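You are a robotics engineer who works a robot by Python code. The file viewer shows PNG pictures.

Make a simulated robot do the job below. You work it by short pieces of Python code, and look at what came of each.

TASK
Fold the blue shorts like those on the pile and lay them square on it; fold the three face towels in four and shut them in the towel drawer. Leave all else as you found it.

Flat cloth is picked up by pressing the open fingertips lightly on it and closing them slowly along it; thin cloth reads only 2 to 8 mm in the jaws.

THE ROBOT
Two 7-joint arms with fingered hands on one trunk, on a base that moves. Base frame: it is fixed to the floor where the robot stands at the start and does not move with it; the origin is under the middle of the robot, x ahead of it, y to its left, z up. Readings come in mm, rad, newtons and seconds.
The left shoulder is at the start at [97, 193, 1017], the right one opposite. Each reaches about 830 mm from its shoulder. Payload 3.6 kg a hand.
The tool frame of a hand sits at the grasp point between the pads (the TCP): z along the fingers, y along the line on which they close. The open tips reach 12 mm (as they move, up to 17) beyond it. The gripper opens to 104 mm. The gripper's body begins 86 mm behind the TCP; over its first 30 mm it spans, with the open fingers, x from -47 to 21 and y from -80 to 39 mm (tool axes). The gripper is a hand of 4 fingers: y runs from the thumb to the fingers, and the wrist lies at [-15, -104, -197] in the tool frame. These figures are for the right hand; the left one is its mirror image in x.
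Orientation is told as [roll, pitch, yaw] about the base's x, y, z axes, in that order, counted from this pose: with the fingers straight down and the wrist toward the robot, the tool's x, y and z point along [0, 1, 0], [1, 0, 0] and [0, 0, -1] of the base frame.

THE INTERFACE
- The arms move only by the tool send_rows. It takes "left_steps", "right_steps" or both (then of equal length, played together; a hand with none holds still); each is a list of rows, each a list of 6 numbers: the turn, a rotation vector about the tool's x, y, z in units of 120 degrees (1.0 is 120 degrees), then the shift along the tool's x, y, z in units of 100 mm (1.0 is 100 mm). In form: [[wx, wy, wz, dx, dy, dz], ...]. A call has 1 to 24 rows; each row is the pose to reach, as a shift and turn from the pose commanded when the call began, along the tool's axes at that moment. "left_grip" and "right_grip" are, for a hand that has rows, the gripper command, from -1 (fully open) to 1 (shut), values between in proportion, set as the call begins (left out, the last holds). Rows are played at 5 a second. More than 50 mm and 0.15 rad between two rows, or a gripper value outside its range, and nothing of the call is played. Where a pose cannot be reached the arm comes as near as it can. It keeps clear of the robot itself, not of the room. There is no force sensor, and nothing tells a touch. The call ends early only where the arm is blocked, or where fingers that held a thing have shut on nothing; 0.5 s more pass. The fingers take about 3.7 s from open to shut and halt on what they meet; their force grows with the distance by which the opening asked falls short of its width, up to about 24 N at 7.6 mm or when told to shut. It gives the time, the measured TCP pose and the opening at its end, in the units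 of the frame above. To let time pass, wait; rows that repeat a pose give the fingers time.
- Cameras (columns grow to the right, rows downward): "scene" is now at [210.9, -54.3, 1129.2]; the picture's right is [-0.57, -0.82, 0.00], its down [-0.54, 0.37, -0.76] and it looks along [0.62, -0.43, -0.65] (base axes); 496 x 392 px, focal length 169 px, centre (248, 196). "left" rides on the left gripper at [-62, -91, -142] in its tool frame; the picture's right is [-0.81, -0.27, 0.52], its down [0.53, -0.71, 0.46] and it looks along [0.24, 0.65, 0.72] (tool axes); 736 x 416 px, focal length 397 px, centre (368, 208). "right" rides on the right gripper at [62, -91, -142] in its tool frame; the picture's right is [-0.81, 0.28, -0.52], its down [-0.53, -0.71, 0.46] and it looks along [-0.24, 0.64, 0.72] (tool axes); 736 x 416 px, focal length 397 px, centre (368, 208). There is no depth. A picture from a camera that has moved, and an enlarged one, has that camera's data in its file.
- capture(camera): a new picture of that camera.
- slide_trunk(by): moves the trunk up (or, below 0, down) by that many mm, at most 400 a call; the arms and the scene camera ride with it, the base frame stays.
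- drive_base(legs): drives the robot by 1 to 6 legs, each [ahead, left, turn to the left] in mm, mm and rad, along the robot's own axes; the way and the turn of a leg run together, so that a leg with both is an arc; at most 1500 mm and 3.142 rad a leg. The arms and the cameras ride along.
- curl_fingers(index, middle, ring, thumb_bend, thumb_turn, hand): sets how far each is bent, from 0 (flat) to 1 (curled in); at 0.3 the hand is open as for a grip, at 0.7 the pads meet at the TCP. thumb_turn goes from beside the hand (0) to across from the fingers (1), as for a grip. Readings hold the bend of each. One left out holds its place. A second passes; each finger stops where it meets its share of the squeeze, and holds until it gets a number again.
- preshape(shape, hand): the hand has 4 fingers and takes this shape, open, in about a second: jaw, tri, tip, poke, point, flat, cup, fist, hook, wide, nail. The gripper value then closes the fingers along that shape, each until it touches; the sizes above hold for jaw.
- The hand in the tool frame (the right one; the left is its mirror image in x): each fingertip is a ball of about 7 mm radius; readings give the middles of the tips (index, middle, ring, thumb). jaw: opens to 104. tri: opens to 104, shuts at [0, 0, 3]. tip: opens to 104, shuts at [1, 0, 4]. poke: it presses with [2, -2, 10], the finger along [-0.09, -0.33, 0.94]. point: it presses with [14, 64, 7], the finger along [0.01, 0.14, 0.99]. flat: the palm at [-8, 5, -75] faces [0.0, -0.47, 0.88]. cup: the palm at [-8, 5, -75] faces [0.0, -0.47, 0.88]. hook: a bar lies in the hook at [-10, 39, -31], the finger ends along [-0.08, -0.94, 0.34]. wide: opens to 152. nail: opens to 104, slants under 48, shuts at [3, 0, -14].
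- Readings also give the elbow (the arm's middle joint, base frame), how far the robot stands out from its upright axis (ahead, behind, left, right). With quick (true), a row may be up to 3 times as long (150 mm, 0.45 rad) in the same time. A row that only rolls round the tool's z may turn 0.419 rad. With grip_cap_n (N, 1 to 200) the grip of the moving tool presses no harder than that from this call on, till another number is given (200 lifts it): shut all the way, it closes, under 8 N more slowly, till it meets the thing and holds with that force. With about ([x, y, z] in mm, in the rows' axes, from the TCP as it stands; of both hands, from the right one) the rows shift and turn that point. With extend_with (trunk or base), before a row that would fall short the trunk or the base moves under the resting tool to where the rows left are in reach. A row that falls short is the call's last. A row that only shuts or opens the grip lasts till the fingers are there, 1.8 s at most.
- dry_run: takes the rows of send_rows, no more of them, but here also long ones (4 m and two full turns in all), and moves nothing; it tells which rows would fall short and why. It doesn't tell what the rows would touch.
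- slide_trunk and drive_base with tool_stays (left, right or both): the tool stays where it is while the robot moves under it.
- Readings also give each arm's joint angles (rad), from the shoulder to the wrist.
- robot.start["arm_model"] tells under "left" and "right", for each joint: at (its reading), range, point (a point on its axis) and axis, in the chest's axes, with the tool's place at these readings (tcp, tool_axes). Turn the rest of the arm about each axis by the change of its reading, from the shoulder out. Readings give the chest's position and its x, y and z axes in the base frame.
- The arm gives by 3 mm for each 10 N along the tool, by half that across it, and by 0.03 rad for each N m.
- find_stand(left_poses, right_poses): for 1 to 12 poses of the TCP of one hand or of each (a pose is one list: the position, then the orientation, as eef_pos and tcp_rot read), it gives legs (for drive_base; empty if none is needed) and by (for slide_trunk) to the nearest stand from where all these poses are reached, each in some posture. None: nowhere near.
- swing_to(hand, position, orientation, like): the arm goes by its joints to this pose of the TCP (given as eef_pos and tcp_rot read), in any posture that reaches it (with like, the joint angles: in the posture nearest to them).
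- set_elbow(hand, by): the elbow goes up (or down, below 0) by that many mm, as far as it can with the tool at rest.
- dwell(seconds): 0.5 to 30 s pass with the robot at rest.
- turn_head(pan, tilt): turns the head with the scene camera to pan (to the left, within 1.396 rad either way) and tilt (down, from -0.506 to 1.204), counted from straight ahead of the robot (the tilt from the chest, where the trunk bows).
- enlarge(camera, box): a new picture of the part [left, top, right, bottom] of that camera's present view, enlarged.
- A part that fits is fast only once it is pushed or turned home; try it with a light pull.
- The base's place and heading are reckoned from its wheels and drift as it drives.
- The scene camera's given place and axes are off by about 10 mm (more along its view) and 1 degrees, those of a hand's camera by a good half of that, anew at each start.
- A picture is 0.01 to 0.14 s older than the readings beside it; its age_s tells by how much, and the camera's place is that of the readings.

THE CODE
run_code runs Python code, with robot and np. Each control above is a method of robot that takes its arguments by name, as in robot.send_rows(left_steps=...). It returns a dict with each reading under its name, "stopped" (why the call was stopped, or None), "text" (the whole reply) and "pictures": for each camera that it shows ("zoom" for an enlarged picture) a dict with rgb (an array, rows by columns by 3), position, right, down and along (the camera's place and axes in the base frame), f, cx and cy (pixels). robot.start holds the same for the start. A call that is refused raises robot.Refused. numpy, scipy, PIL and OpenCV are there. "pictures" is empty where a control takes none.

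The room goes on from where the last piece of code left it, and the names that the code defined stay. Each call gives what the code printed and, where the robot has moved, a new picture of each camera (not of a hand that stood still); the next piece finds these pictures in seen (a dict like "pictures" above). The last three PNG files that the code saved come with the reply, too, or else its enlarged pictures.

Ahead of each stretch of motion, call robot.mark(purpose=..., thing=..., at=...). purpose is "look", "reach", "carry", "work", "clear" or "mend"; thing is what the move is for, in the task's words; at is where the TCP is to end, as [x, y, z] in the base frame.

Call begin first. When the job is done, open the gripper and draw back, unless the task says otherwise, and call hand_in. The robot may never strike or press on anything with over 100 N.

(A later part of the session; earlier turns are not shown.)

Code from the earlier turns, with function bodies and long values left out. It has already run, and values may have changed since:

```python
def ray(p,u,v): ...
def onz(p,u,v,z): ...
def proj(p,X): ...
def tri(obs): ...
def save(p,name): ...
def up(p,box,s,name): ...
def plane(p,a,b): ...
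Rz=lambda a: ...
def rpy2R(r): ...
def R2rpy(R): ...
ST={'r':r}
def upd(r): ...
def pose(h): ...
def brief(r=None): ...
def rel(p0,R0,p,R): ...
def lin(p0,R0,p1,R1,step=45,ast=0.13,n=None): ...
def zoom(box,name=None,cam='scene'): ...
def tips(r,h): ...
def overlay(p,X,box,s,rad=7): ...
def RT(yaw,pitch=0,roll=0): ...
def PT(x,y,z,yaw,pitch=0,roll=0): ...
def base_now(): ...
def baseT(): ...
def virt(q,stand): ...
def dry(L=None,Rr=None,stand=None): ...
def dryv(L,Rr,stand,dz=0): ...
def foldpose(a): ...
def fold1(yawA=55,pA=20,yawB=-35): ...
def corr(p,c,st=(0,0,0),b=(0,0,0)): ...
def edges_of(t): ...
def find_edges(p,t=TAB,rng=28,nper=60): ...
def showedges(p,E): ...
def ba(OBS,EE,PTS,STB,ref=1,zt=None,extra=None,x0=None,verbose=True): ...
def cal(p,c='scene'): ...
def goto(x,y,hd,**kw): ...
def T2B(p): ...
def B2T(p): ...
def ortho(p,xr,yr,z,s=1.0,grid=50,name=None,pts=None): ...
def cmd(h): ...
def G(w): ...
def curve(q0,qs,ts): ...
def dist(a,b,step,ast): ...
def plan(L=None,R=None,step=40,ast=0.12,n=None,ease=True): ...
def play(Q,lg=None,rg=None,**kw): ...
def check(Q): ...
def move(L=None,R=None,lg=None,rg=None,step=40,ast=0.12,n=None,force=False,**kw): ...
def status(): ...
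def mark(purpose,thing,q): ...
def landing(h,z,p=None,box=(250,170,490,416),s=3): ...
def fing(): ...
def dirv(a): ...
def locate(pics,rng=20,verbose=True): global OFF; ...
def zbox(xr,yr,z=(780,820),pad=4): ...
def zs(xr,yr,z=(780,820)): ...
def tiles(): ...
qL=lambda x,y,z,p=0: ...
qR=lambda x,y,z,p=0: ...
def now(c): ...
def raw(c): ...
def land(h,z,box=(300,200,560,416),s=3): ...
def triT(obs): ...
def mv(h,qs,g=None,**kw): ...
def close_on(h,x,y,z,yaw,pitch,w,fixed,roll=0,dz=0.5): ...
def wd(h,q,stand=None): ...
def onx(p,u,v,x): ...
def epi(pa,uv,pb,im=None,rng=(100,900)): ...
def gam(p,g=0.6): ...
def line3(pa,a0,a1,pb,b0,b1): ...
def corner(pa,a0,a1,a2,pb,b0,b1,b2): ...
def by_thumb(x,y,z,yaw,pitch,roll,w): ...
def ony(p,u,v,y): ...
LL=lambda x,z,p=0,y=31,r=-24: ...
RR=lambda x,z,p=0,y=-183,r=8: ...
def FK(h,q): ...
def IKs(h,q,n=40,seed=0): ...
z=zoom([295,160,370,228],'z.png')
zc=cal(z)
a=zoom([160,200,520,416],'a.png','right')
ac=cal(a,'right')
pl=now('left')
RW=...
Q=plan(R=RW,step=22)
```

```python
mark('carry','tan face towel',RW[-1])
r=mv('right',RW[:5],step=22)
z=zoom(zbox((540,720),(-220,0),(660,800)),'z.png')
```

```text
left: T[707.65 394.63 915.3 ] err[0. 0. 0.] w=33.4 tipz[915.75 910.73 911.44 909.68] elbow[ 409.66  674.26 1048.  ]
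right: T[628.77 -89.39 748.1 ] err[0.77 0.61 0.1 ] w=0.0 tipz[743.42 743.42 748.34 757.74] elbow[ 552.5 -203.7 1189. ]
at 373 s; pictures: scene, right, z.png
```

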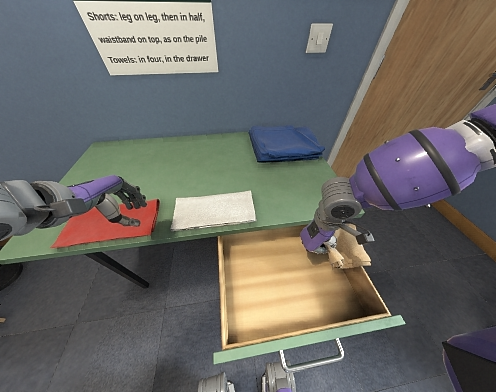

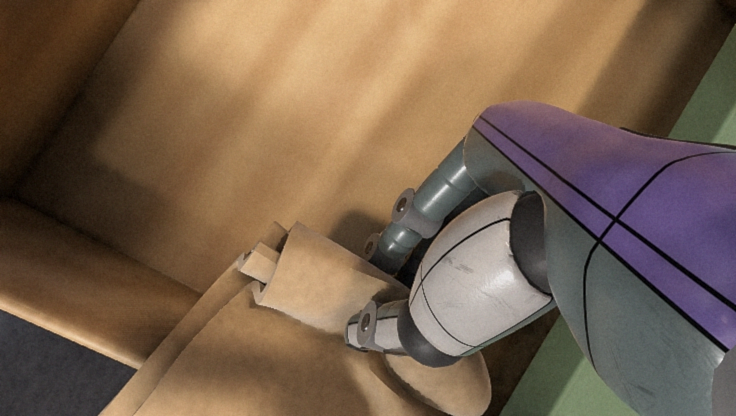

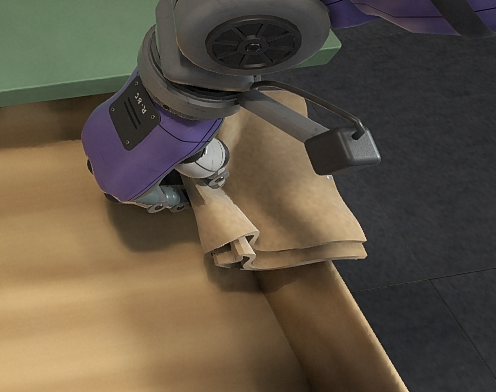

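```python
RW2=[PT(632,-46,716,90,-45),PT(645,-22,686,90,-47)]
r=mv('right',RW2,step=14)
z=zoom(zbox((540,720),(-190,30),(660,760)),'z.png')
```

```text
left: T[707.53 394.38 915.1 ] err[0. 0. 0.] w=33.4 tipz[915.55 910.53 911.24 909.48] elbow[ 408.72  673.93 1048.  ]
right: T[645.17 -21.87 685.4 ] err[ 0.17  0.13 -0.6 ] w=0.0 tipz[680.91 680.78 685.59 697.06] elbow[ 592.3 -154.5 1090. ]
at 375 s; pictures: scene, right, z.png
```

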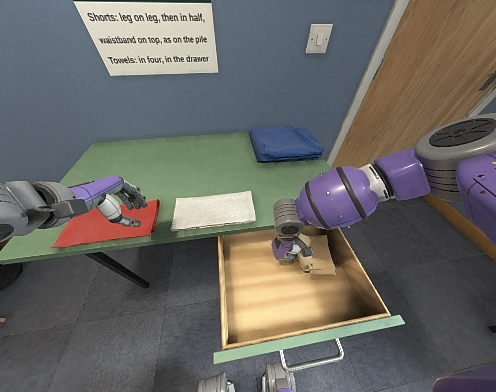

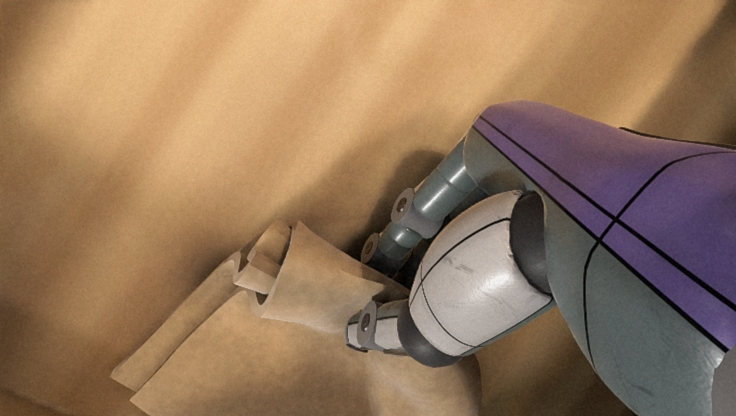

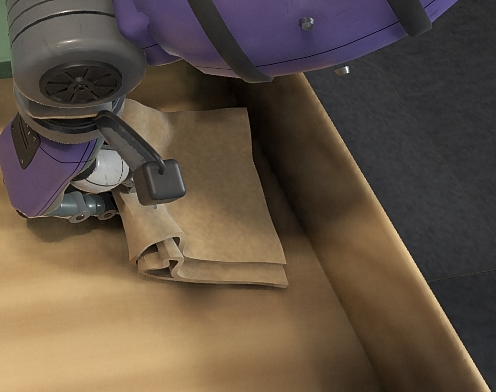

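```python
mark('clear','tan face towel',PT(635,70,790,88,-30))
r=mv('right',[PT(645,-24,700,90,-47)],G(50),n=7)
r=mv('right',[PT(645,22,712,90,-45),PT(640,55,745,90,-38),PT(635,70,790,88,-30)],step=16)
z=zoom(zbox((540,720),(-190,30),(660,720)),'z.png')
```

```text
left: T[707.56 394.6  915.  ] err[0. 0. 0.] w=33.4 tipz[915.4  910.38 911.09 909.42] elbow[ 408.72  673.93 1048.  ]
right: T[645.33 -23.51 700.  ] err[0.33 0.49 0.  ] w=52.0 tipz[673.89 670.78 675.91 722.14] elbow[ 590.72 -159.3  1101.  ]
NOT MOVED: right hand would fall short: row 4 (row 4: joint 1, 2, 7 at its end (1 is at the shoulder); short by 9.0 mm and 0.0 rad; another posture of the arm reaches the last pose
at 377 s; pictures: scene, right, z.png
```

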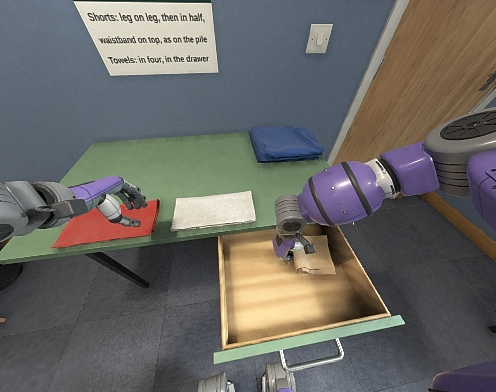

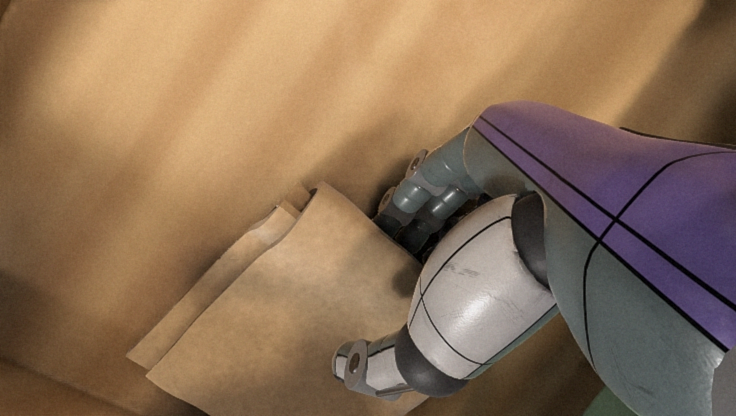

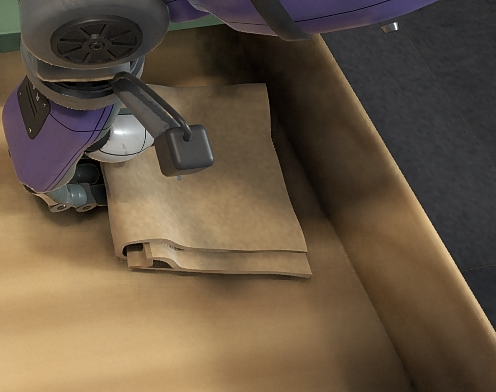

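```python
print(ST['r']['right_joint angles'])
cands={'A':[PT(645,4,709,90,-36),PT(640,26,735,88,-22),PT(630,10,800,75,-8),PT(625,-110,860,50,0),PT(620,-230,870,25,5)],
'B':[PT(643,4,709,87,-38),PT(636,26,735,80,-25),PT(626,10,800,65,-12),PT(625,-110,860,45,0),PT(620,-230,870,25,5)]}
for k,Rw in cands.items():
    Q=plan(R=Rw,step=24); print(k,min(round(wd('right',q)) for q in Q['right']),len(Q['right']),check(Q)[:250])
```

```text
[-1.072, 2.538, 0.855, 1.862, -1.906, 1.051, 2.972]
A 317 19 every row is in reach
B 303 19 right hand would fall short: row 7, 8 (row 7: joint 1, 7 at its end (1 is at the shoulder); short by 11.0 mm and 0.052 rad; another posture of the arm reaches the last pose
at 377 s; pictures: scene
```

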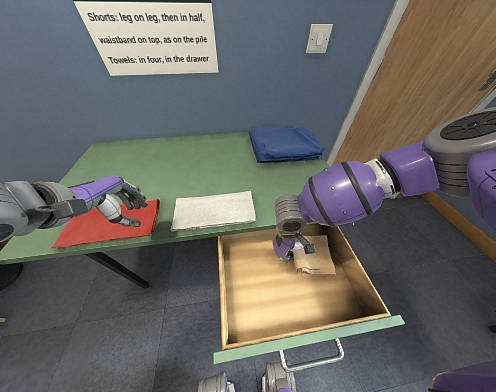

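```python
zt=cal(zoom(zbox((700,880),(90,390))))
ortho(zt,(690,890),(70,410),787,s=2.2,name='o.png')
pl=now('left'); print([B2T(onz(pl,u,v,z_)).round(1) for u,v,z_ in [(409,212,790),(465,335,780),(683,83,790)]])
Lw=[PT(725,365,912,-15,4,-9),PT(745,325,905,-38,3,-6),PT(765,285,893,-60,2,-3),PT(782,250,872,-82,0,0),PT(789,241,835,-90,0,0)]
Q=plan(L=Lw,R=cands['A'],step=24); print(len(Q['left']),check(Q)[:300])
LW=[PT(789,241,795,-90),PT(778,245,890,-90),PT(745,255,922,-90,-3),PT(645,275,912,-90,-8),PT(626,286,862,-90,-14),PT(626,286,808,-90,-20),PT(626,222,786,-90,-30),PT(628,162,748,-90,-40),PT(632,118,716,-90,-45),PT(645,96,686,-90,-47)]
Q=plan(L=Lw+LW,step=30); print(len(Q['left']),min(round(wd('left',q)) for q in Q['left']),check(Q)[:300])
```

```text
[array([858.7, 363.4, 790. ]), array([734.6, 365.3, 780. ]), array([855.4, 103.6, 790. ])]
21 every row is in reach
36 283 left hand would fall short: row 22, 23, 24 (row 22: the arm would meet the other arm; short by 21.0 mm and 0.052 rad; the last pose is in reach with the trunk moved by -300.0 mm
at 377 s; pictures: scene, o.png
```

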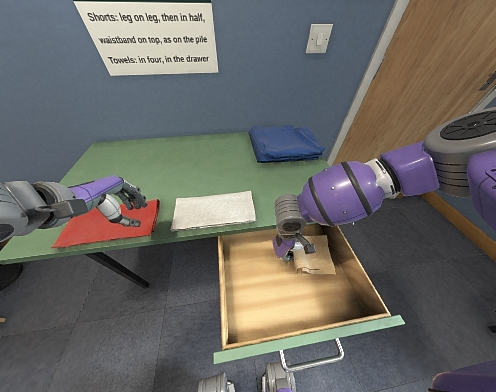

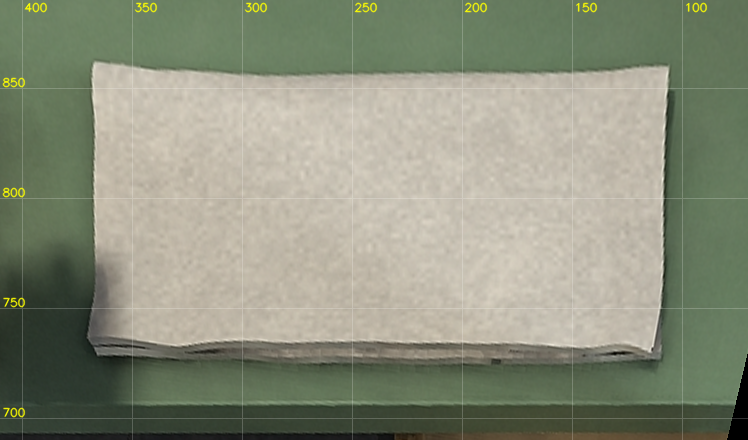

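```python
Lw[-1]=PT(789,239,835,-90,0,0)
Q=plan(L=Lw,R=cands['A'],step=24); c=check(Q); print(c)
if 'every row' in c:
    mark('clear','tan face towel',cands['A'][2])
    play({h:Q[h][:8] for h in Q},lg=G(72))
    mark('reach','white face towel',Lw[-1])
    r=play({h:Q[h][8:] for h in Q})
z=zoom(zbox((560,730),(-170,20),(660,700)),'z.png'); zc=cal(z)
ortho(zc,(540,740),(-180,40),672,s=2.5,name='o.png');
```

```text
every row is in reach
left: T[755.32 302.81 898.4 ] err[-0.7  -0.22 -0.87] w=70.3 tipz[896.87 895.72 898.15 893.43] elbow[ 508.82  604.49 1009.  ]
right: T[634.65  20.77 767.6 ] err[ 0.03 -0.08  0.44] w=50.1 tipz[756.34 755.6  759.27 772.86] elbow[ 518.23 -244.57 1140.  ]
left: T[788.67 238.68 834.5 ] err[-0.33 -0.32 -0.5 ] w=70.3 tipz[830.72 830.85 834.69 831.37] elbow[571.43 512.14 991.  ]
right: T[ 619.79 -230.48  869.4 ] err[-0.21 -0.48 -0.6 ] w=50.1 tipz[868.79 867.76 871.86 863.68] elbow[ 226.74 -293.18 1072.  ]
at 383 s; pictures: scene, right, left, z.png, o.png
```

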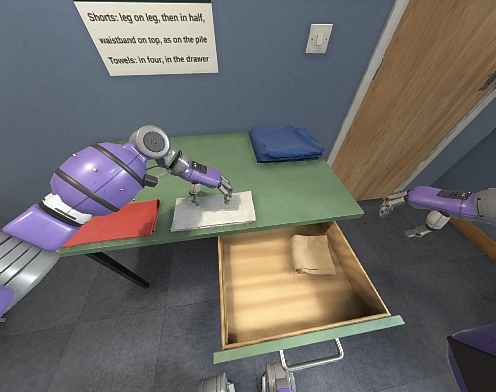

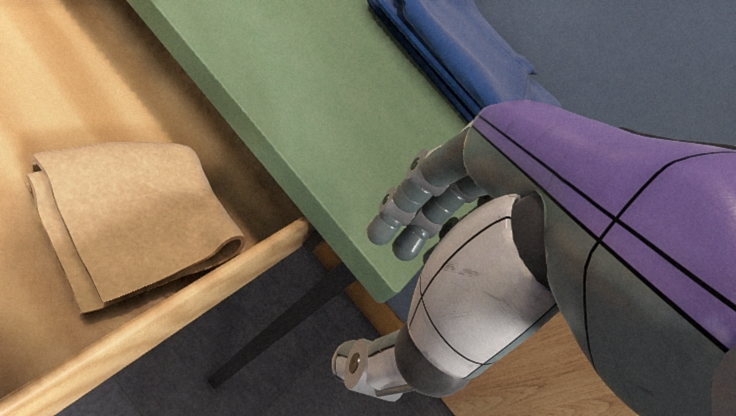

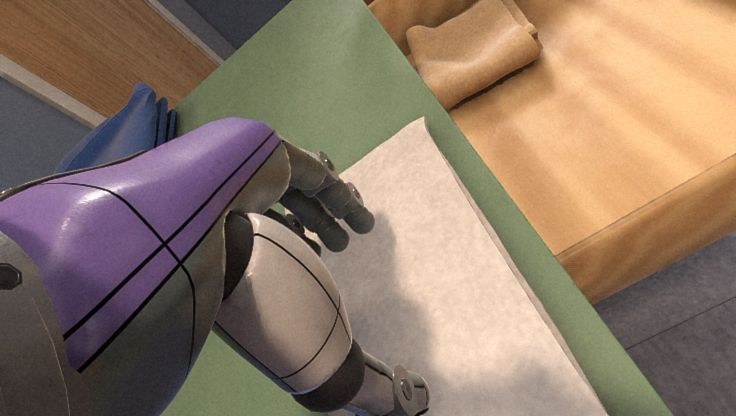

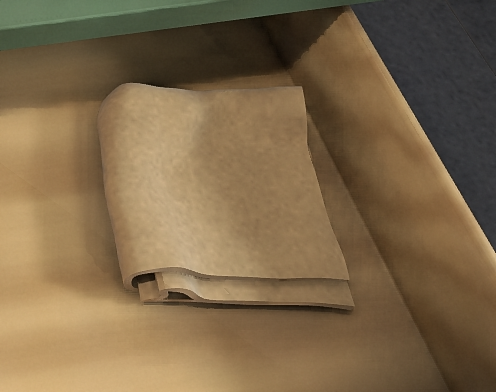

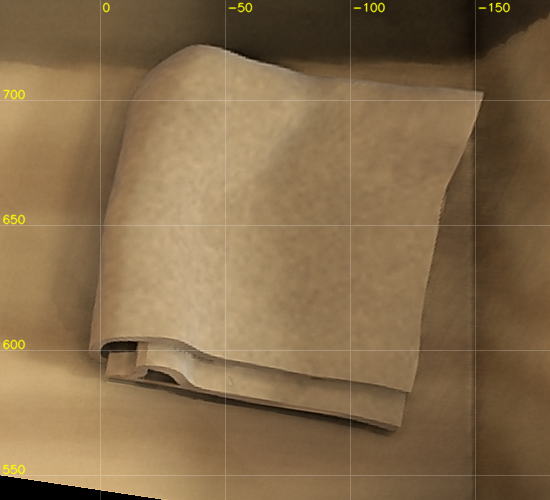

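```python
a=zoom([10,120,290,335],None,'right'); save(gam(a,0.7),'a.png'); ac=cal(a,'right')
b=zoom([380,0,580,125],None,'left'); save(gam(b,0.8),'b.png')
pl=now('left'); print(B2T(onz(pl,424,117,790)))
print(ST['r']['left_fingertips'],ST['r']['left_joint angles'])
Q=plan(L=LW,step=30); print(len(Q['left']),check(Q)[:300])
```

```text
[727.34 113.24 790.  ]
[[-6.1, 43.1, 3.9], [10.6, 43.1, 3.8], [28.5, 42.9, 0.0], [0.2, -44.6, 3.0]] [1.541, 0.494, -0.969, 1.415, 1.515, -1.332, -0.869]
23 every row is in reach
at 383 s; pictures: scene, a.png, b.png
```

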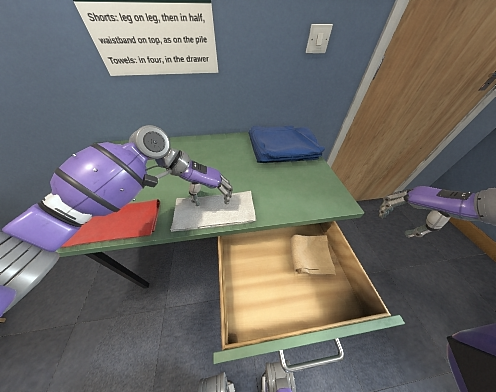

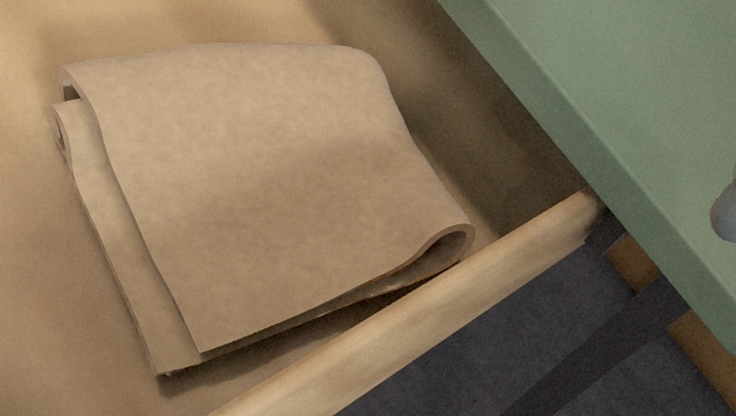

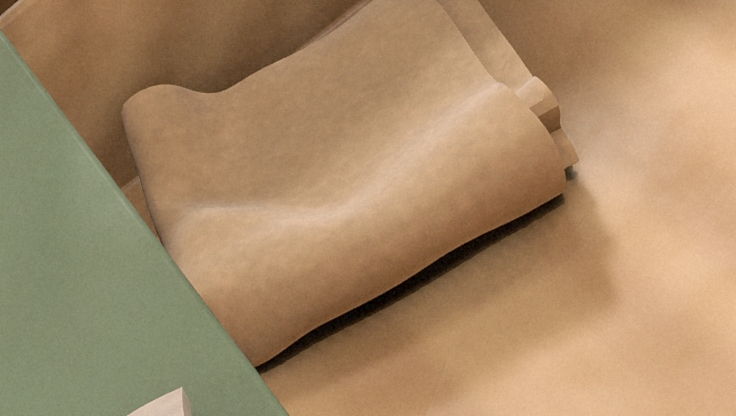

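```python
P0=PT(792,243,795,-90,0)
mark('reach','white face towel',P0)
r=mv('left',[P0],n=4); e=r['left_eef_pos'][2]-795
print(r['left_fingertips'],e)
if 0.6<e<5:
    mark('work','white face towel',P0)
    r=mv('left',[PT(792,243,795.5,-90,0)],1,n=12,grip_cap_n=14)
    print(r['left_fingertips'])
z=zoom(zbox((700,880),(90,390),(780,850)),'z.png')
```

```text
left: T[791.51 242.02 796.4 ] err[-0.49 -0.98  1.4 ] w=70.3 tipz[792.7  792.85 796.7  793.18] elbow[566.11 509.19 980.  ]
right: T[ 619.49 -229.95  869.5 ] err[-0.51  0.05 -0.5 ] w=50.1 tipz[868.87 867.89 872.04 863.78] elbow[ 226.74 -293.18 1072.  ]
[[-6.1, 43.1, 3.9], [10.6, 43.1, 3.8], [28.5, 42.9, 0.0], [0.2, -44.6, 3.0]] 1.3999999999999773
left: T[791.91 242.7  797.8 ] err[-0.09 -0.3   2.3 ] w=0.0 tipz[793.69 793.47 796.94 793.53] elbow[567.05 509.52 981.  ]
right: T[ 619.4  -229.98  869.6 ] err[-0.6   0.02 -0.4 ] w=50.1 tipz[868.97 867.99 872.14 863.88] elbow[ 226.74 -293.18 1072.  ]
[[-4.1, 3.1, 4.1], [11.4, 4.1, 4.4], [27.3, 0.0, 1.0], [0.0, -17.4, 4.2]]
at 390 s; pictures: scene, left, z.png
```

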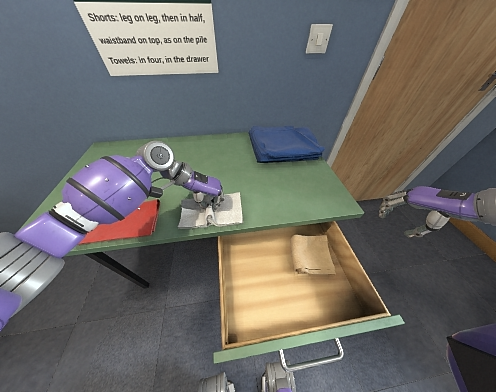

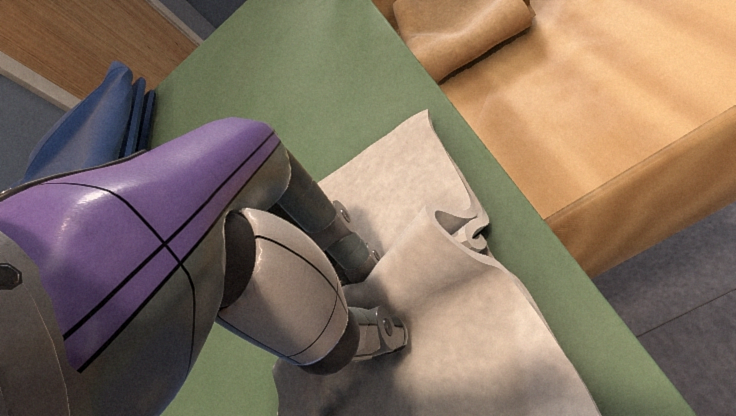

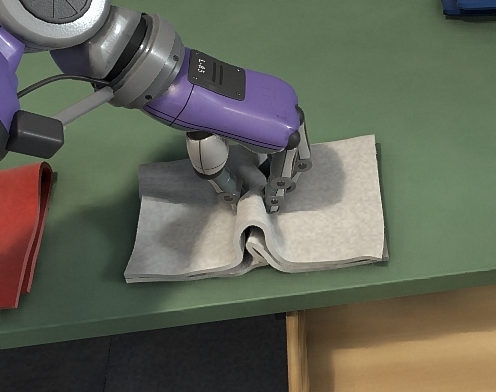

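```python
Lw=[PT(792,243,830,-90,0),PT(780,248,890,-90,0),PT(745,258,922,-90,-3)]
mark('work','white face towel',Lw[-1])
r=mv('left',Lw,step=16)
print(r['left_fingertips'])
z=zoom(zbox((650,860),(150,370),(780,960)),'z.png')
```

```text
left: T[744.29 257.48 921.9 ] err[-0.71 -0.52 -0.1 ] w=0.0 tipz[917.66 917.26 920.82 918.59] elbow[ 569.17  545.31 1025.  ]
right: T[ 619.84 -230.03  869.4 ] err[-0.16 -0.03 -0.6 ] w=50.1 tipz[868.77 867.79 871.94 863.68] elbow[ 226.74 -293.18 1072.  ]
[[-4.1, 3.1, 4.1], [11.4, 4.1, 4.4], [27.3, 0.0, 1.0], [0.0, -17.4, 4.2]]
at 392 s; pictures: scene, left, z.png
```

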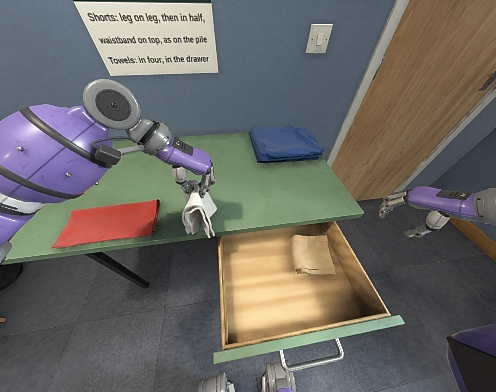

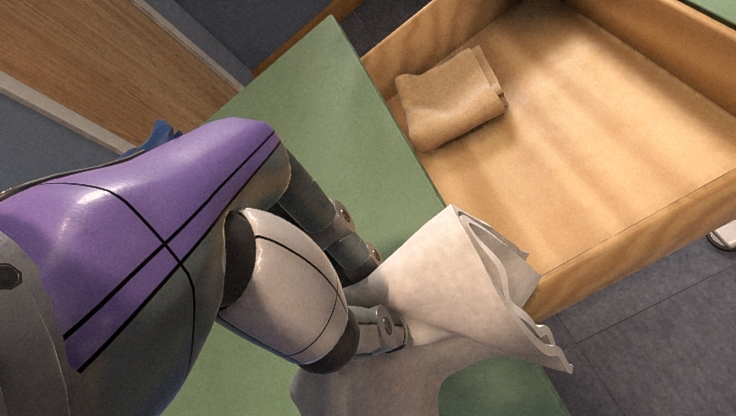

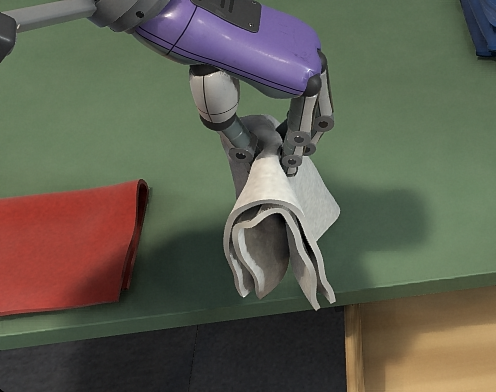

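```python
LW=[PT(650,280,912,-90,-8),PT(628,292,862,-90,-14),PT(626,290,808,-90,-20),PT(626,222,786,-90,-30),PT(630,160,748,-90,-40),PT(638,118,716,-90,-45),PT(652,96,686,-90,-47)]
mark('carry','white face towel',LW[-1])
r=mv('left',LW,step=20)
z=zoom(zbox((540,720),(20,260),(660,760)),'z.png')
```

```text
left: T[651.59  96.02 685.8 ] err[-0.41  0.02 -0.2 ] w=0.0 tipz[680.75 680.06 685.06 695.46] elbow[567.16 285.68 963.  ]
right: T[ 619.84 -230.03  869.7 ] err[-0.16 -0.03 -0.3 ] w=50.1 tipz[869.07 868.09 872.24 863.98] elbow[ 226.74 -293.18 1072.  ]
at 398 s; pictures: scene, left, z.png
```

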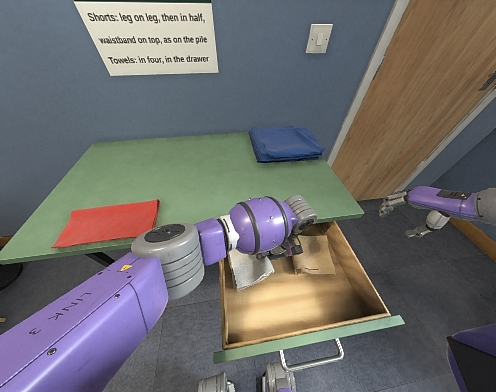

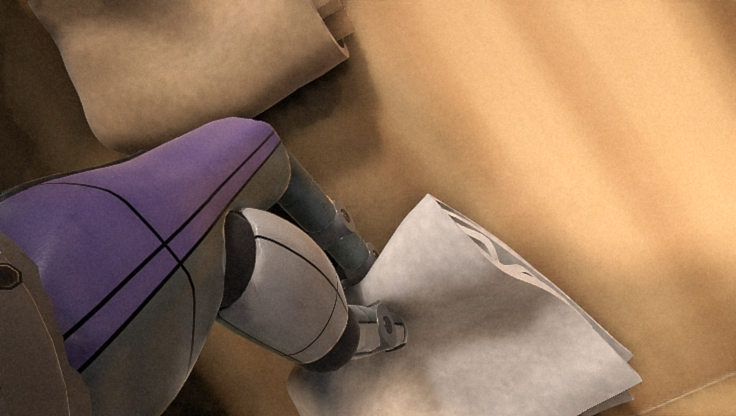

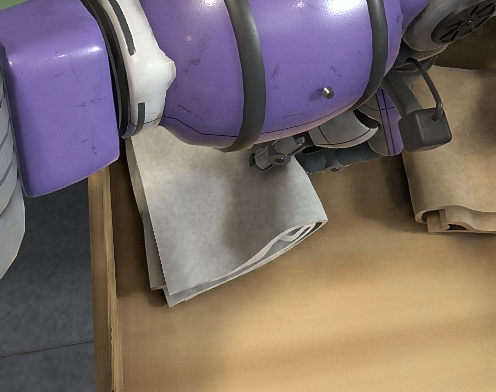

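```python
zc=cal(z); pl=now('left')
print([B2T(onz(zc,u,v,h)).round() for u,v,h in [(168,305,665),(152,288,668),(327,220,695),(128,140,685)]])
print(triT([(zc,327,220),(pl,429,194)]),triT([(zc,170,292),(pl,641,380)]))
cands={'A':[PT(650,76,712,-90,-36),PT(646,58,740,-88,-22),PT(640,70,800,-88,-10),PT(680,220,870,-88,-3),PT(760,450,880,-90,0),PT(789,557,835,-90,0)]}
for k,Lw in cands.items():
    Q=plan(L=[PT(652,98,700,-90,-47)]+Lw,step=30); print(k,[round(wd('left',q)) for q in Lw],len(Q['left']),check(Q)[:250])
zt=cal(zoom(zbox((700,880),(400,700))))
ortho(zt,(690,890),(390,720),786,s=2.2,name='o.png');
```

```text
[array([572., 192., 665.]), array([583., 202., 668.]), array([602.,  74., 695.]), array([685., 210., 685.])]
(array([603.95,  73.04, 689.1 ]), [0.4, 0.4]) (array([575.55, 189.39, 685.16]), [0.7, 0.7])
A [523, 485, 429, 382, 487, 565] 26 every row is in reach
at 398 s; pictures: scene, o.png
```

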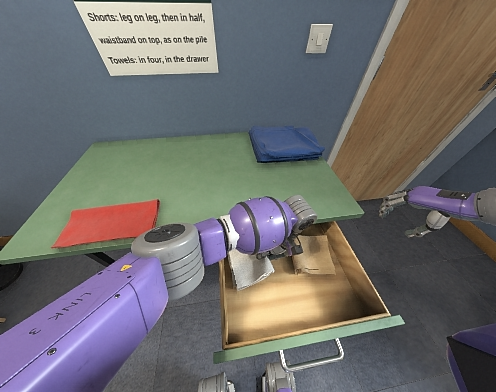

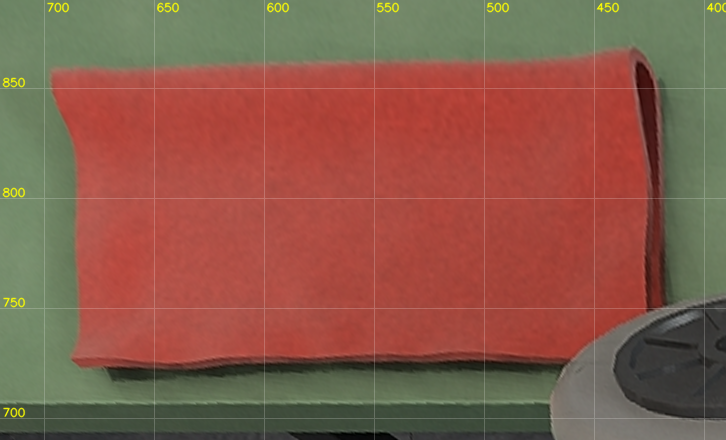

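```python
mark('clear','white face towel',cands['A'][2])
r=mv('left',[PT(652,98,700,-90,-47)],G(50),n=7)
Lw=cands['A'][:-1]+[PT(792,557,835,-90.5,0)]
Q=plan(L=Lw,step=16); n1=int(np.argmax([B2T(q[0])[2]>770 for q in Q['left']]))+1
c=check(Q); print(c,n1)
if 'every row' in c and r['left_width']>40:
    play({'left':Q['left'][:n1]})
    mark('reach','red face towel',Lw[-1])
    r=mv('left',[PT(648,110,832,-88,-8)]+Lw[3:],G(72),step=42)
z=zoom(zbox((540,730),(-160,240),(660,700)),'z.png')
```

```text
left: T[651.02  97.62 699.1 ] err[-0.98 -0.38 -0.9 ] w=52.5 tipz[672.39 669.66 675.1  721.53] elbow[572.11 292.65 966.  ]
right: T[ 619.78 -230.16  869.7 ] err[-0.22 -0.16 -0.3 ] w=50.1 tipz[869.07 868.09 872.24 863.98] elbow[ 226.74 -293.18 1072.  ]
every row is in reach 7
left: T[640.99  63.79 780.9 ] err[-0.23 -0.04 -0.35] w=50.2 tipz[769.84 769.86 773.97 785.59] elbow[586.   402.68 965.  ]
right: T[ 619.88 -230.13  869.7 ] err[-0.12 -0.13 -0.3 ] w=50.1 tipz[869.08 868.08 872.22 863.98] elbow[ 226.65 -293.22 1073.  ]
left: T[791.3  556.48 835.4 ] err[-0.7  -0.52  0.4 ] w=71.0 tipz[831.59 831.39 835.59 832.11] elbow[ 523.01  606.36 1040.  ]
right: T[ 619.88 -230.13  869.7 ] err[-0.12 -0.13 -0.3 ] w=50.1 tipz[869.07 868.09 872.24 863.98] elbow[ 226.65 -293.22 1071.  ]
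at 405 s; pictures: scene, left, z.png
```

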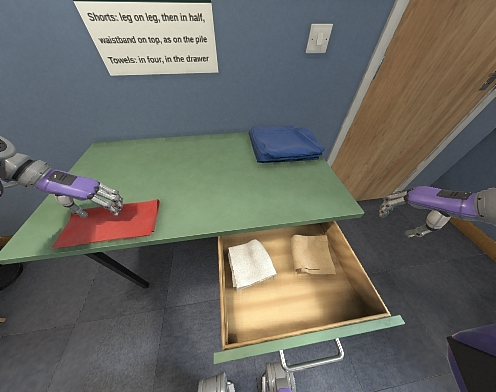

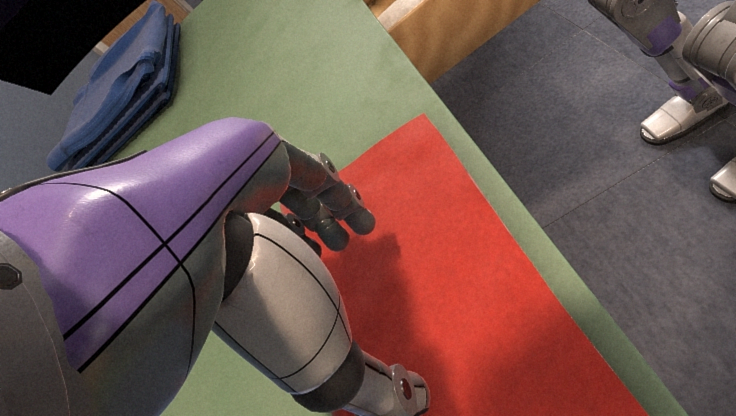

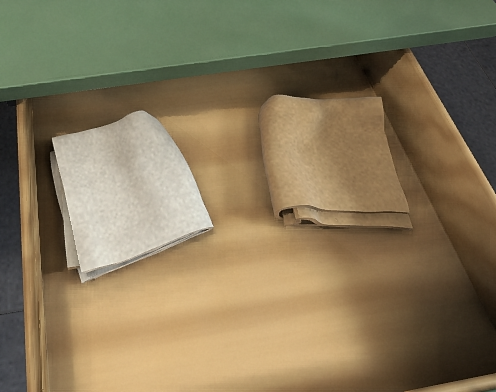

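```python
zc=cal(zoom(zbox((420,730),(-170,245),(660,750))))
ortho(zc,(420,740),(-180,250),672,s=2,name='o.png')
print([B2T(onz(cal(seen['left'],'left'),u,v,786)).round(1) for u,v in [(424,113),(640,410)]])
for xx,ye in ((521,20),(521,60)):
    LW=[PT(792,557,794,-90.5),PT(792,557,830,-90),PT(778,545,890,-90),PT(720,480,920,-90,-3),PT(600,360,890,-90,-10),PT(528,300,825,-90,-18),PT(521,222,786,-90,-30),PT(521,160,748,-90,-40),PT(521,112,712,-90,-45),PT(521,ye,688,-90,-47)]
    Q=plan(L=LW,step=30); print(len(Q['left']),[round(wd('left',q)) for q in LW],check(Q)[:300])
```

```text
[array([727. , 423.1, 786. ]), array([725. , 630.6, 786. ])]
30 [576, 568, 542, 455, 298, 242, 300, 383, 450, 540] every row is in reach
28 [576, 568, 542, 455, 298, 242, 300, 383, 450, 508] every row is in reach
at 405 s; pictures: scene, o.png
```

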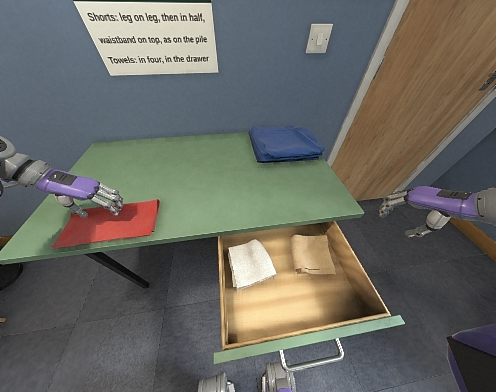

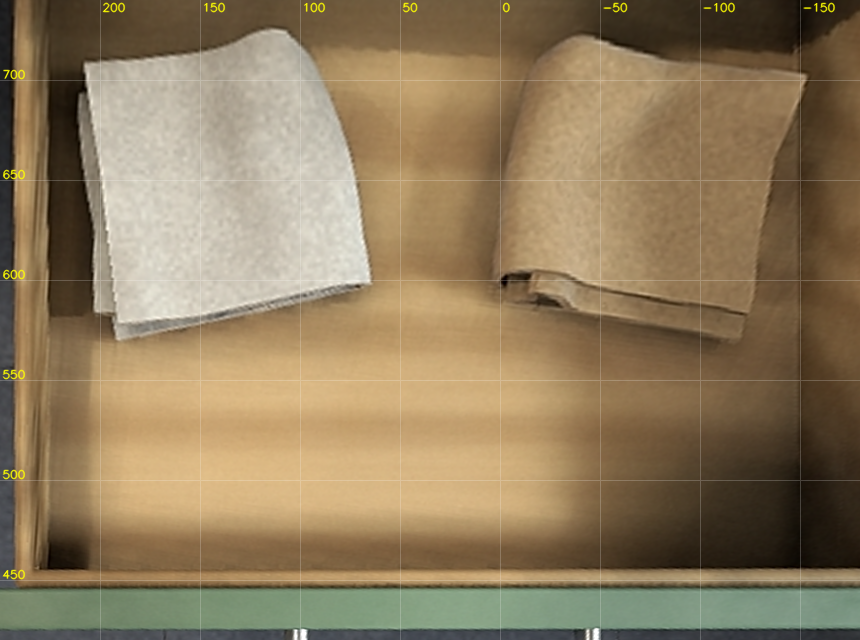

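```python
P0=PT(792,556,793,-90.5,0)
mark('reach','red face towel',P0)
r=mv('left',[P0],n=4); e=r['left_eef_pos'][2]-793
print(r['left_fingertips'],e)
if 0.9<e<5:
    mark('work','red face towel',P0)
    r=mv('left',[PT(792,556,793.5,-90.5,0)],1,n=12,grip_cap_n=13)
    print(r['left_fingertips'])
z=zoom(zbox((700,880),(400,700),(780,850)),'z.png')
```

```text
left: T[791.22 555.81 796.1 ] err[-0.78 -0.19  3.1 ] w=70.6 tipz[792.26 793.43 796.39 793.01] elbow[ 526.37  596.94 1025.  ]
right: T[ 619.41 -230.3   869.7 ] err[-0.59 -0.3  -0.3 ] w=50.1 tipz[869.07 868.09 872.24 863.98] elbow[ 226.65 -293.22 1071.  ]
[[-6.2, 43.0, 3.9], [11.1, 43.1, 2.8], [26.6, 42.7, -0.1], [-0.4, -44.3, 3.0]] 3.1000000000000227
left: T[792.3  555.14 797.3 ] err[ 0.3  -0.86  3.8 ] w=0.6 tipz[792.94 793.28 798.2  793.46] elbow[ 526.37  596.94 1025.  ]
right: T[ 619.53 -230.36  869.7 ] err[-0.47 -0.36 -0.3 ] w=50.1 tipz[869.07 868.09 872.24 863.98] elbow[ 226.65 -293.22 1071.  ]
[[-7.0, 3.1, 4.3], [12.5, 2.1, 4.1], [28.1, -0.6, -0.7], [-0.8, -20.2, 3.9]]
at 412 s; pictures: scene, left, z.png
```

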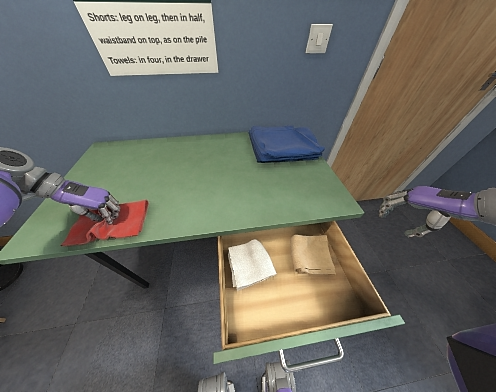

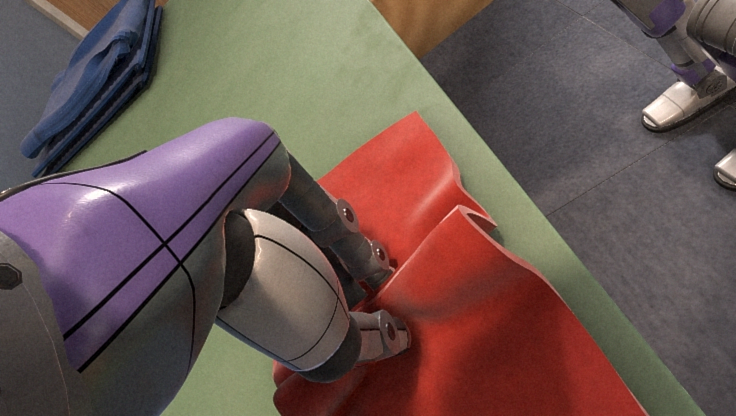

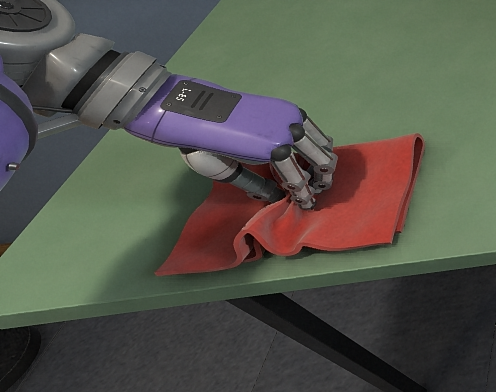

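```python
Lw=[PT(792,556,830,-90,0),PT(780,546,890,-90,0),PT(740,500,922,-90,-3)]
mark('work','red face towel',Lw[-1])
r=mv('left',Lw,step=16)
print(r['left_fingertips'])
z=zoom(zbox((650,850),(400,600),(780,960)),'z.png')
```

```text
left: T[739.25 499.94 921.8 ] err[-0.75 -0.06 -0.2 ] w=0.1 tipz[917.35 917.6  922.53 918.18] elbow[ 475.96  649.05 1065.  ]
right: T[ 619.88 -230.13  869.6 ] err[-0.12 -0.13 -0.4 ] w=50.1 tipz[868.97 867.99 872.14 863.88] elbow[ 226.65 -293.22 1073.  ]
[[-7.0, 3.1, 4.3], [12.5, 2.1, 4.1], [28.1, -0.6, -0.7], [-1.2, -19.2, 4.6]]
at 415 s; pictures: scene, left, z.png
```

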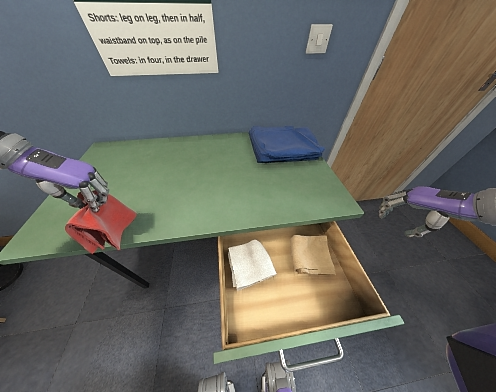

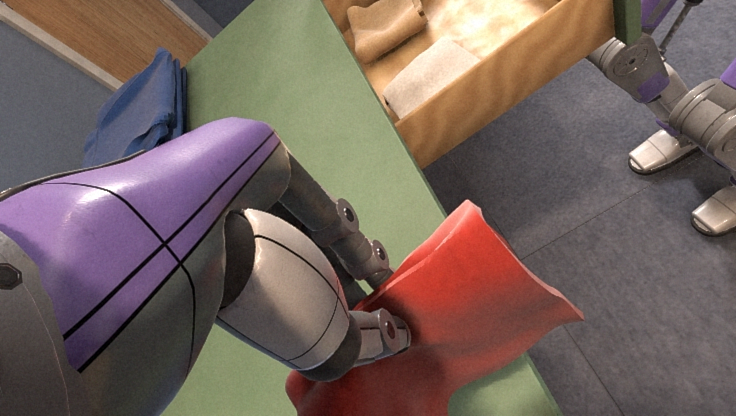

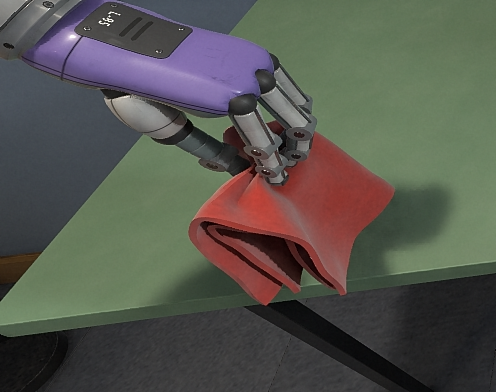

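```python
LW=[PT(625,385,898,-90,-9),PT(548,308,835,-90,-17),PT(538,275,800,-90,-24),PT(535,220,786,-90,-30),PT(533,160,750,-90,-40),PT(528,112,718,-90,-45),PT(520,60,698,-88,-47),PT(516,15,686,-87,-47)]
print([round(wd('left',q)) for q in LW])
mark('carry','red face towel',LW[-1])
r=mv('left',LW,step=21)
z=zoom(zbox((440,640),(-40,240),(660,740)),'z.png')
```

```text
[328, 256, 273, 312, 390, 452, 505, 544]
NOT MOVED: left hand would fall short: row 24 (row 24: joint 2 at its end (1 is at the shoulder); short by 5.0 mm and 0.0 rad; the last pose is in reach with the trunk moved by -50.0 mm
at 415 s; pictures: scene, z.png
```

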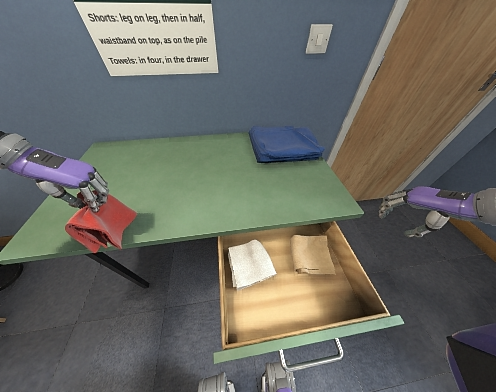

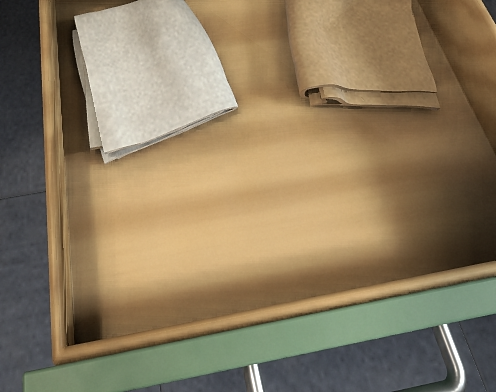

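```python
LW=LW[:-2]+[PT(522,68,698,-88,-46),PT(518,30,686,-87,-45)]
RET=[PT(518,32,699,-87,-45),PT(518,10,711,-87,-34),PT(520,-6,740,-86,-20),PT(530,10,800,-80,-8)]
c=check(plan(L=LW+RET,step=21)); print(c)
if 'every row' in c:
    mark('carry','red face towel',LW[-1])
    r=mv('left',LW,step=21)
z=zoom(zbox((440,640),(-40,240),(660,740)),'z.png')
```

```text
every row is in reach
left: T[517.51  29.26 685.  ] err[-0.49 -0.74 -1.  ] w=0.0 tipz[680.91 680.53 685.88 696.02] elbow[523.3  250.85 934.  ]
right: T[ 619.81 -229.94  869.7 ] err[-0.19  0.06 -0.3 ] w=50.1 tipz[869.07 868.09 872.24 863.98] elbow[ 226.65 -293.22 1073.  ]
at 425 s; pictures: scene, left, z.png
```

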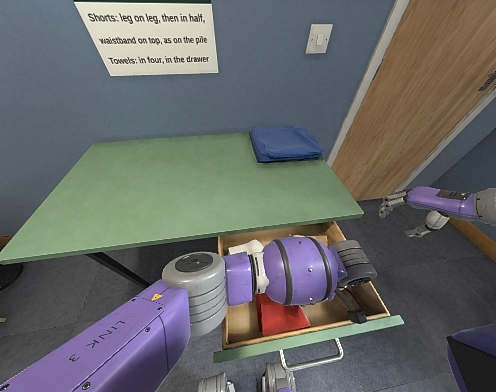

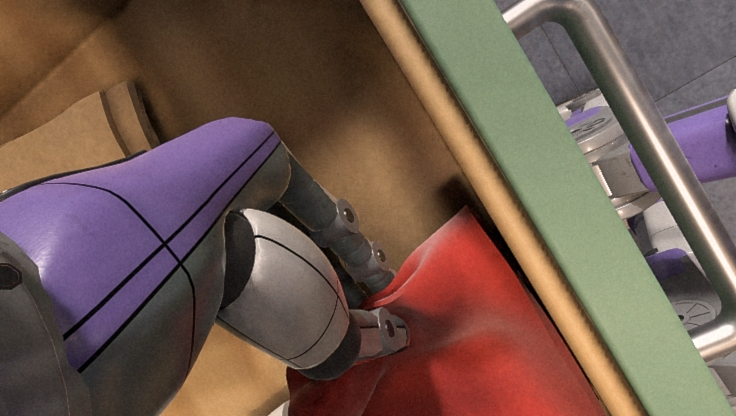

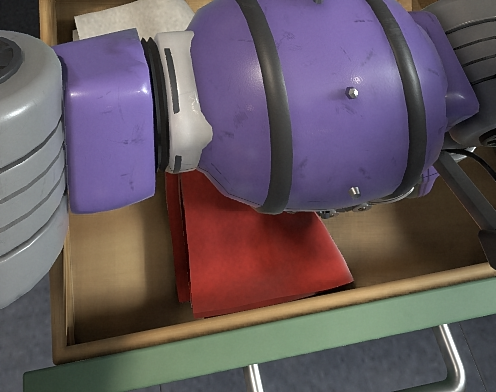

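```python
Lw=RET[1:]+[PT(590,170,865,-65,-2),PT(650,370,900,-35,3)]
c=check(plan(L=RET[:1]+Lw,step=25)); print(c,[round(wd('left',q)) for q in Lw])
if 'every row' in c:
    mark('clear','red face towel',Lw[-1])
    r=mv('left',RET[:1],G(50),n=7)
    Q=plan(L=Lw,step=16); n1=int(np.argmax([B2T(q[0])[2]>770 for q in Q['left']]))+1
    play({'left':Q['left'][:n1]})
    r=mv('left',[PT(545,50,830,-76,-6)]+Lw[3:],step=42)
z=zoom(zbox((420,730),(-170,245),(660,750)),'z.png')
```

```text
every row is in reach [493, 451, 384, 278, 255]
left: T[518.05  31.04 698.6 ] err[ 0.05 -0.96 -0.4 ] w=52.0 tipz[673.   670.73 674.27 720.33] elbow[528.62 253.8  936.  ]
right: T[ 619.88 -230.13  869.6 ] err[-0.12 -0.13 -0.4 ] w=50.1 tipz[868.97 867.99 872.14 863.88] elbow[ 226.65 -293.22 1073.  ]
left: T[524.75   1.48 780.5 ] err[-0.67 -0.11 -0.33] w=51.1 tipz[770.33 770.86 773.15 783.5 ] elbow[566.51 350.1  939.  ]
right: T[ 619.78 -230.16  869.7 ] err[-0.22 -0.16 -0.3 ] w=50.1 tipz[869.08 868.08 872.22 863.98] elbow[ 226.65 -293.22 1072.  ]
left: T[649.23 370.   899.4 ] err[-0.77  0.   -0.6 ] w=51.1 tipz[896.84 897.44 899.83 894.17] elbow[ 396.82  683.49 1077.  ]
right: T[ 619.78 -230.16  869.6 ] err[-0.22 -0.16 -0.4 ] w=50.1 tipz[868.98 867.98 872.12 863.88] elbow[ 226.65 -293.22 1073.  ]
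at 431 s; pictures: scene, left, z.png
```

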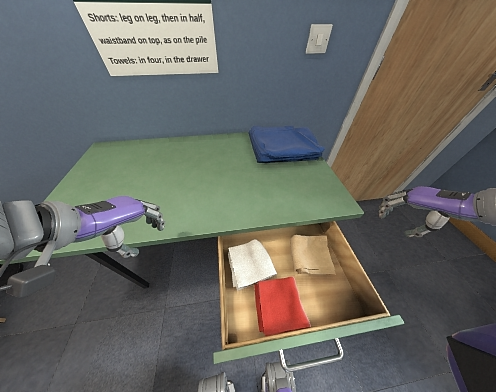

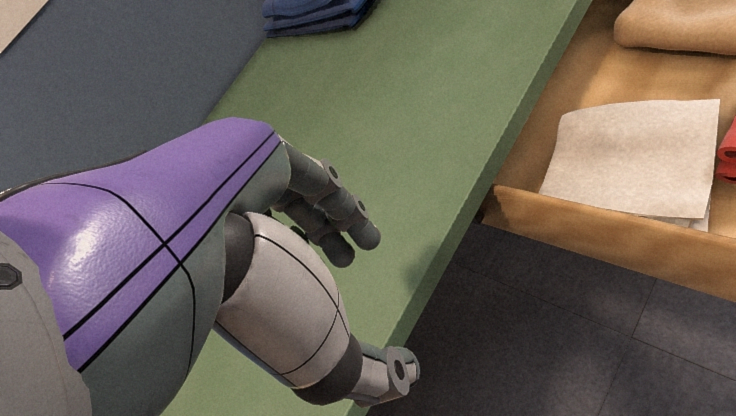

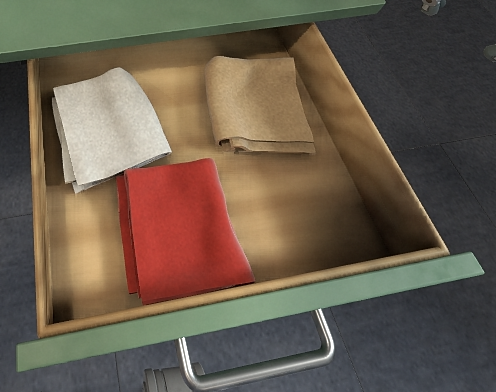

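```python
zc=cal(z); ortho(zc,(420,740),(-180,250),672,s=2,name='o.png')
a=zoom([248,268,322,342],'a.png')
b=zoom(zbox((980,1300),(-260,70),(780,850)),'b.png')
```

```text
at 431 s; pictures: o.png, a.png, b.png
```

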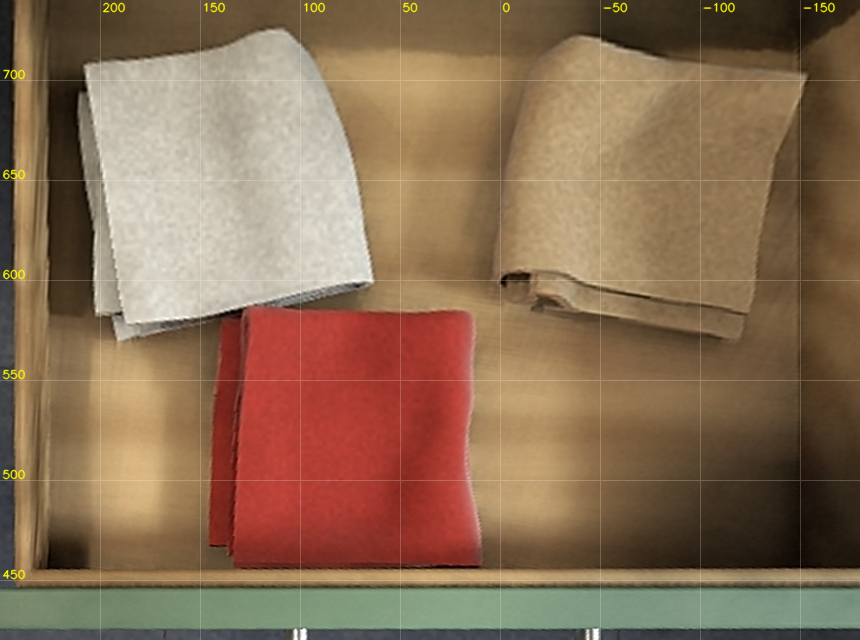

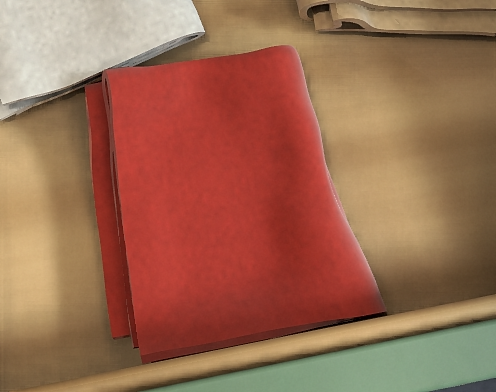

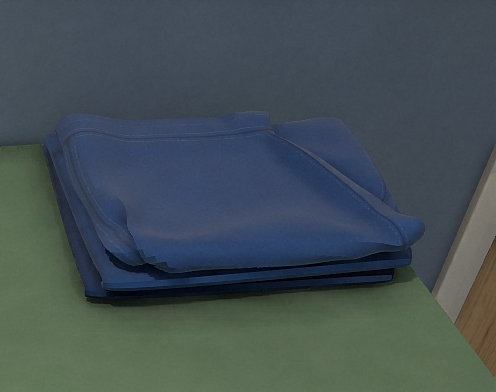

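```python
AP=[PT(500,-228,830,15,26),PT(400,-190,795,8,44),PT(372,-130,745,3,52),PT(385,-100,692,0,55)]
PU=[PT(410,-100,688,0,55),PT(560,-100,688,0,55),PT(705,-100,688,0,55)]
BK=[PT(675,-102,692,0,53),PT(630,-130,760,5,35),PT(600,-190,840,12,15)]
print([round(wd('right',q)) for q in AP+PU+BK],ST['r']['right_joint angles'])
Q=plan(R=AP,step=35); print(len(Q['right']),check(Q)[:250])
Q=plan(R=AP+PU+BK,step=35); print(len(Q['right']),check(Q)[:250])
```

```text
[335, 378, 416, 455, 451, 431, 461, 441, 334, 299] [-0.611, 1.127, 1.051, 2.058, -1.489, 0.855, 2.679]
13 right hand would fall short: row 9 (row 9: the arm would meet the robot's body; short by 21.0 mm and 0.052 rad; another posture of the arm reaches the last pose
29 right hand would fall short: row 8 (row 8: the arm would meet the robot's body; short by 67.0 mm and 0.14 rad; another posture of the arm reaches the last pose
at 431 s; pictures: scene
```

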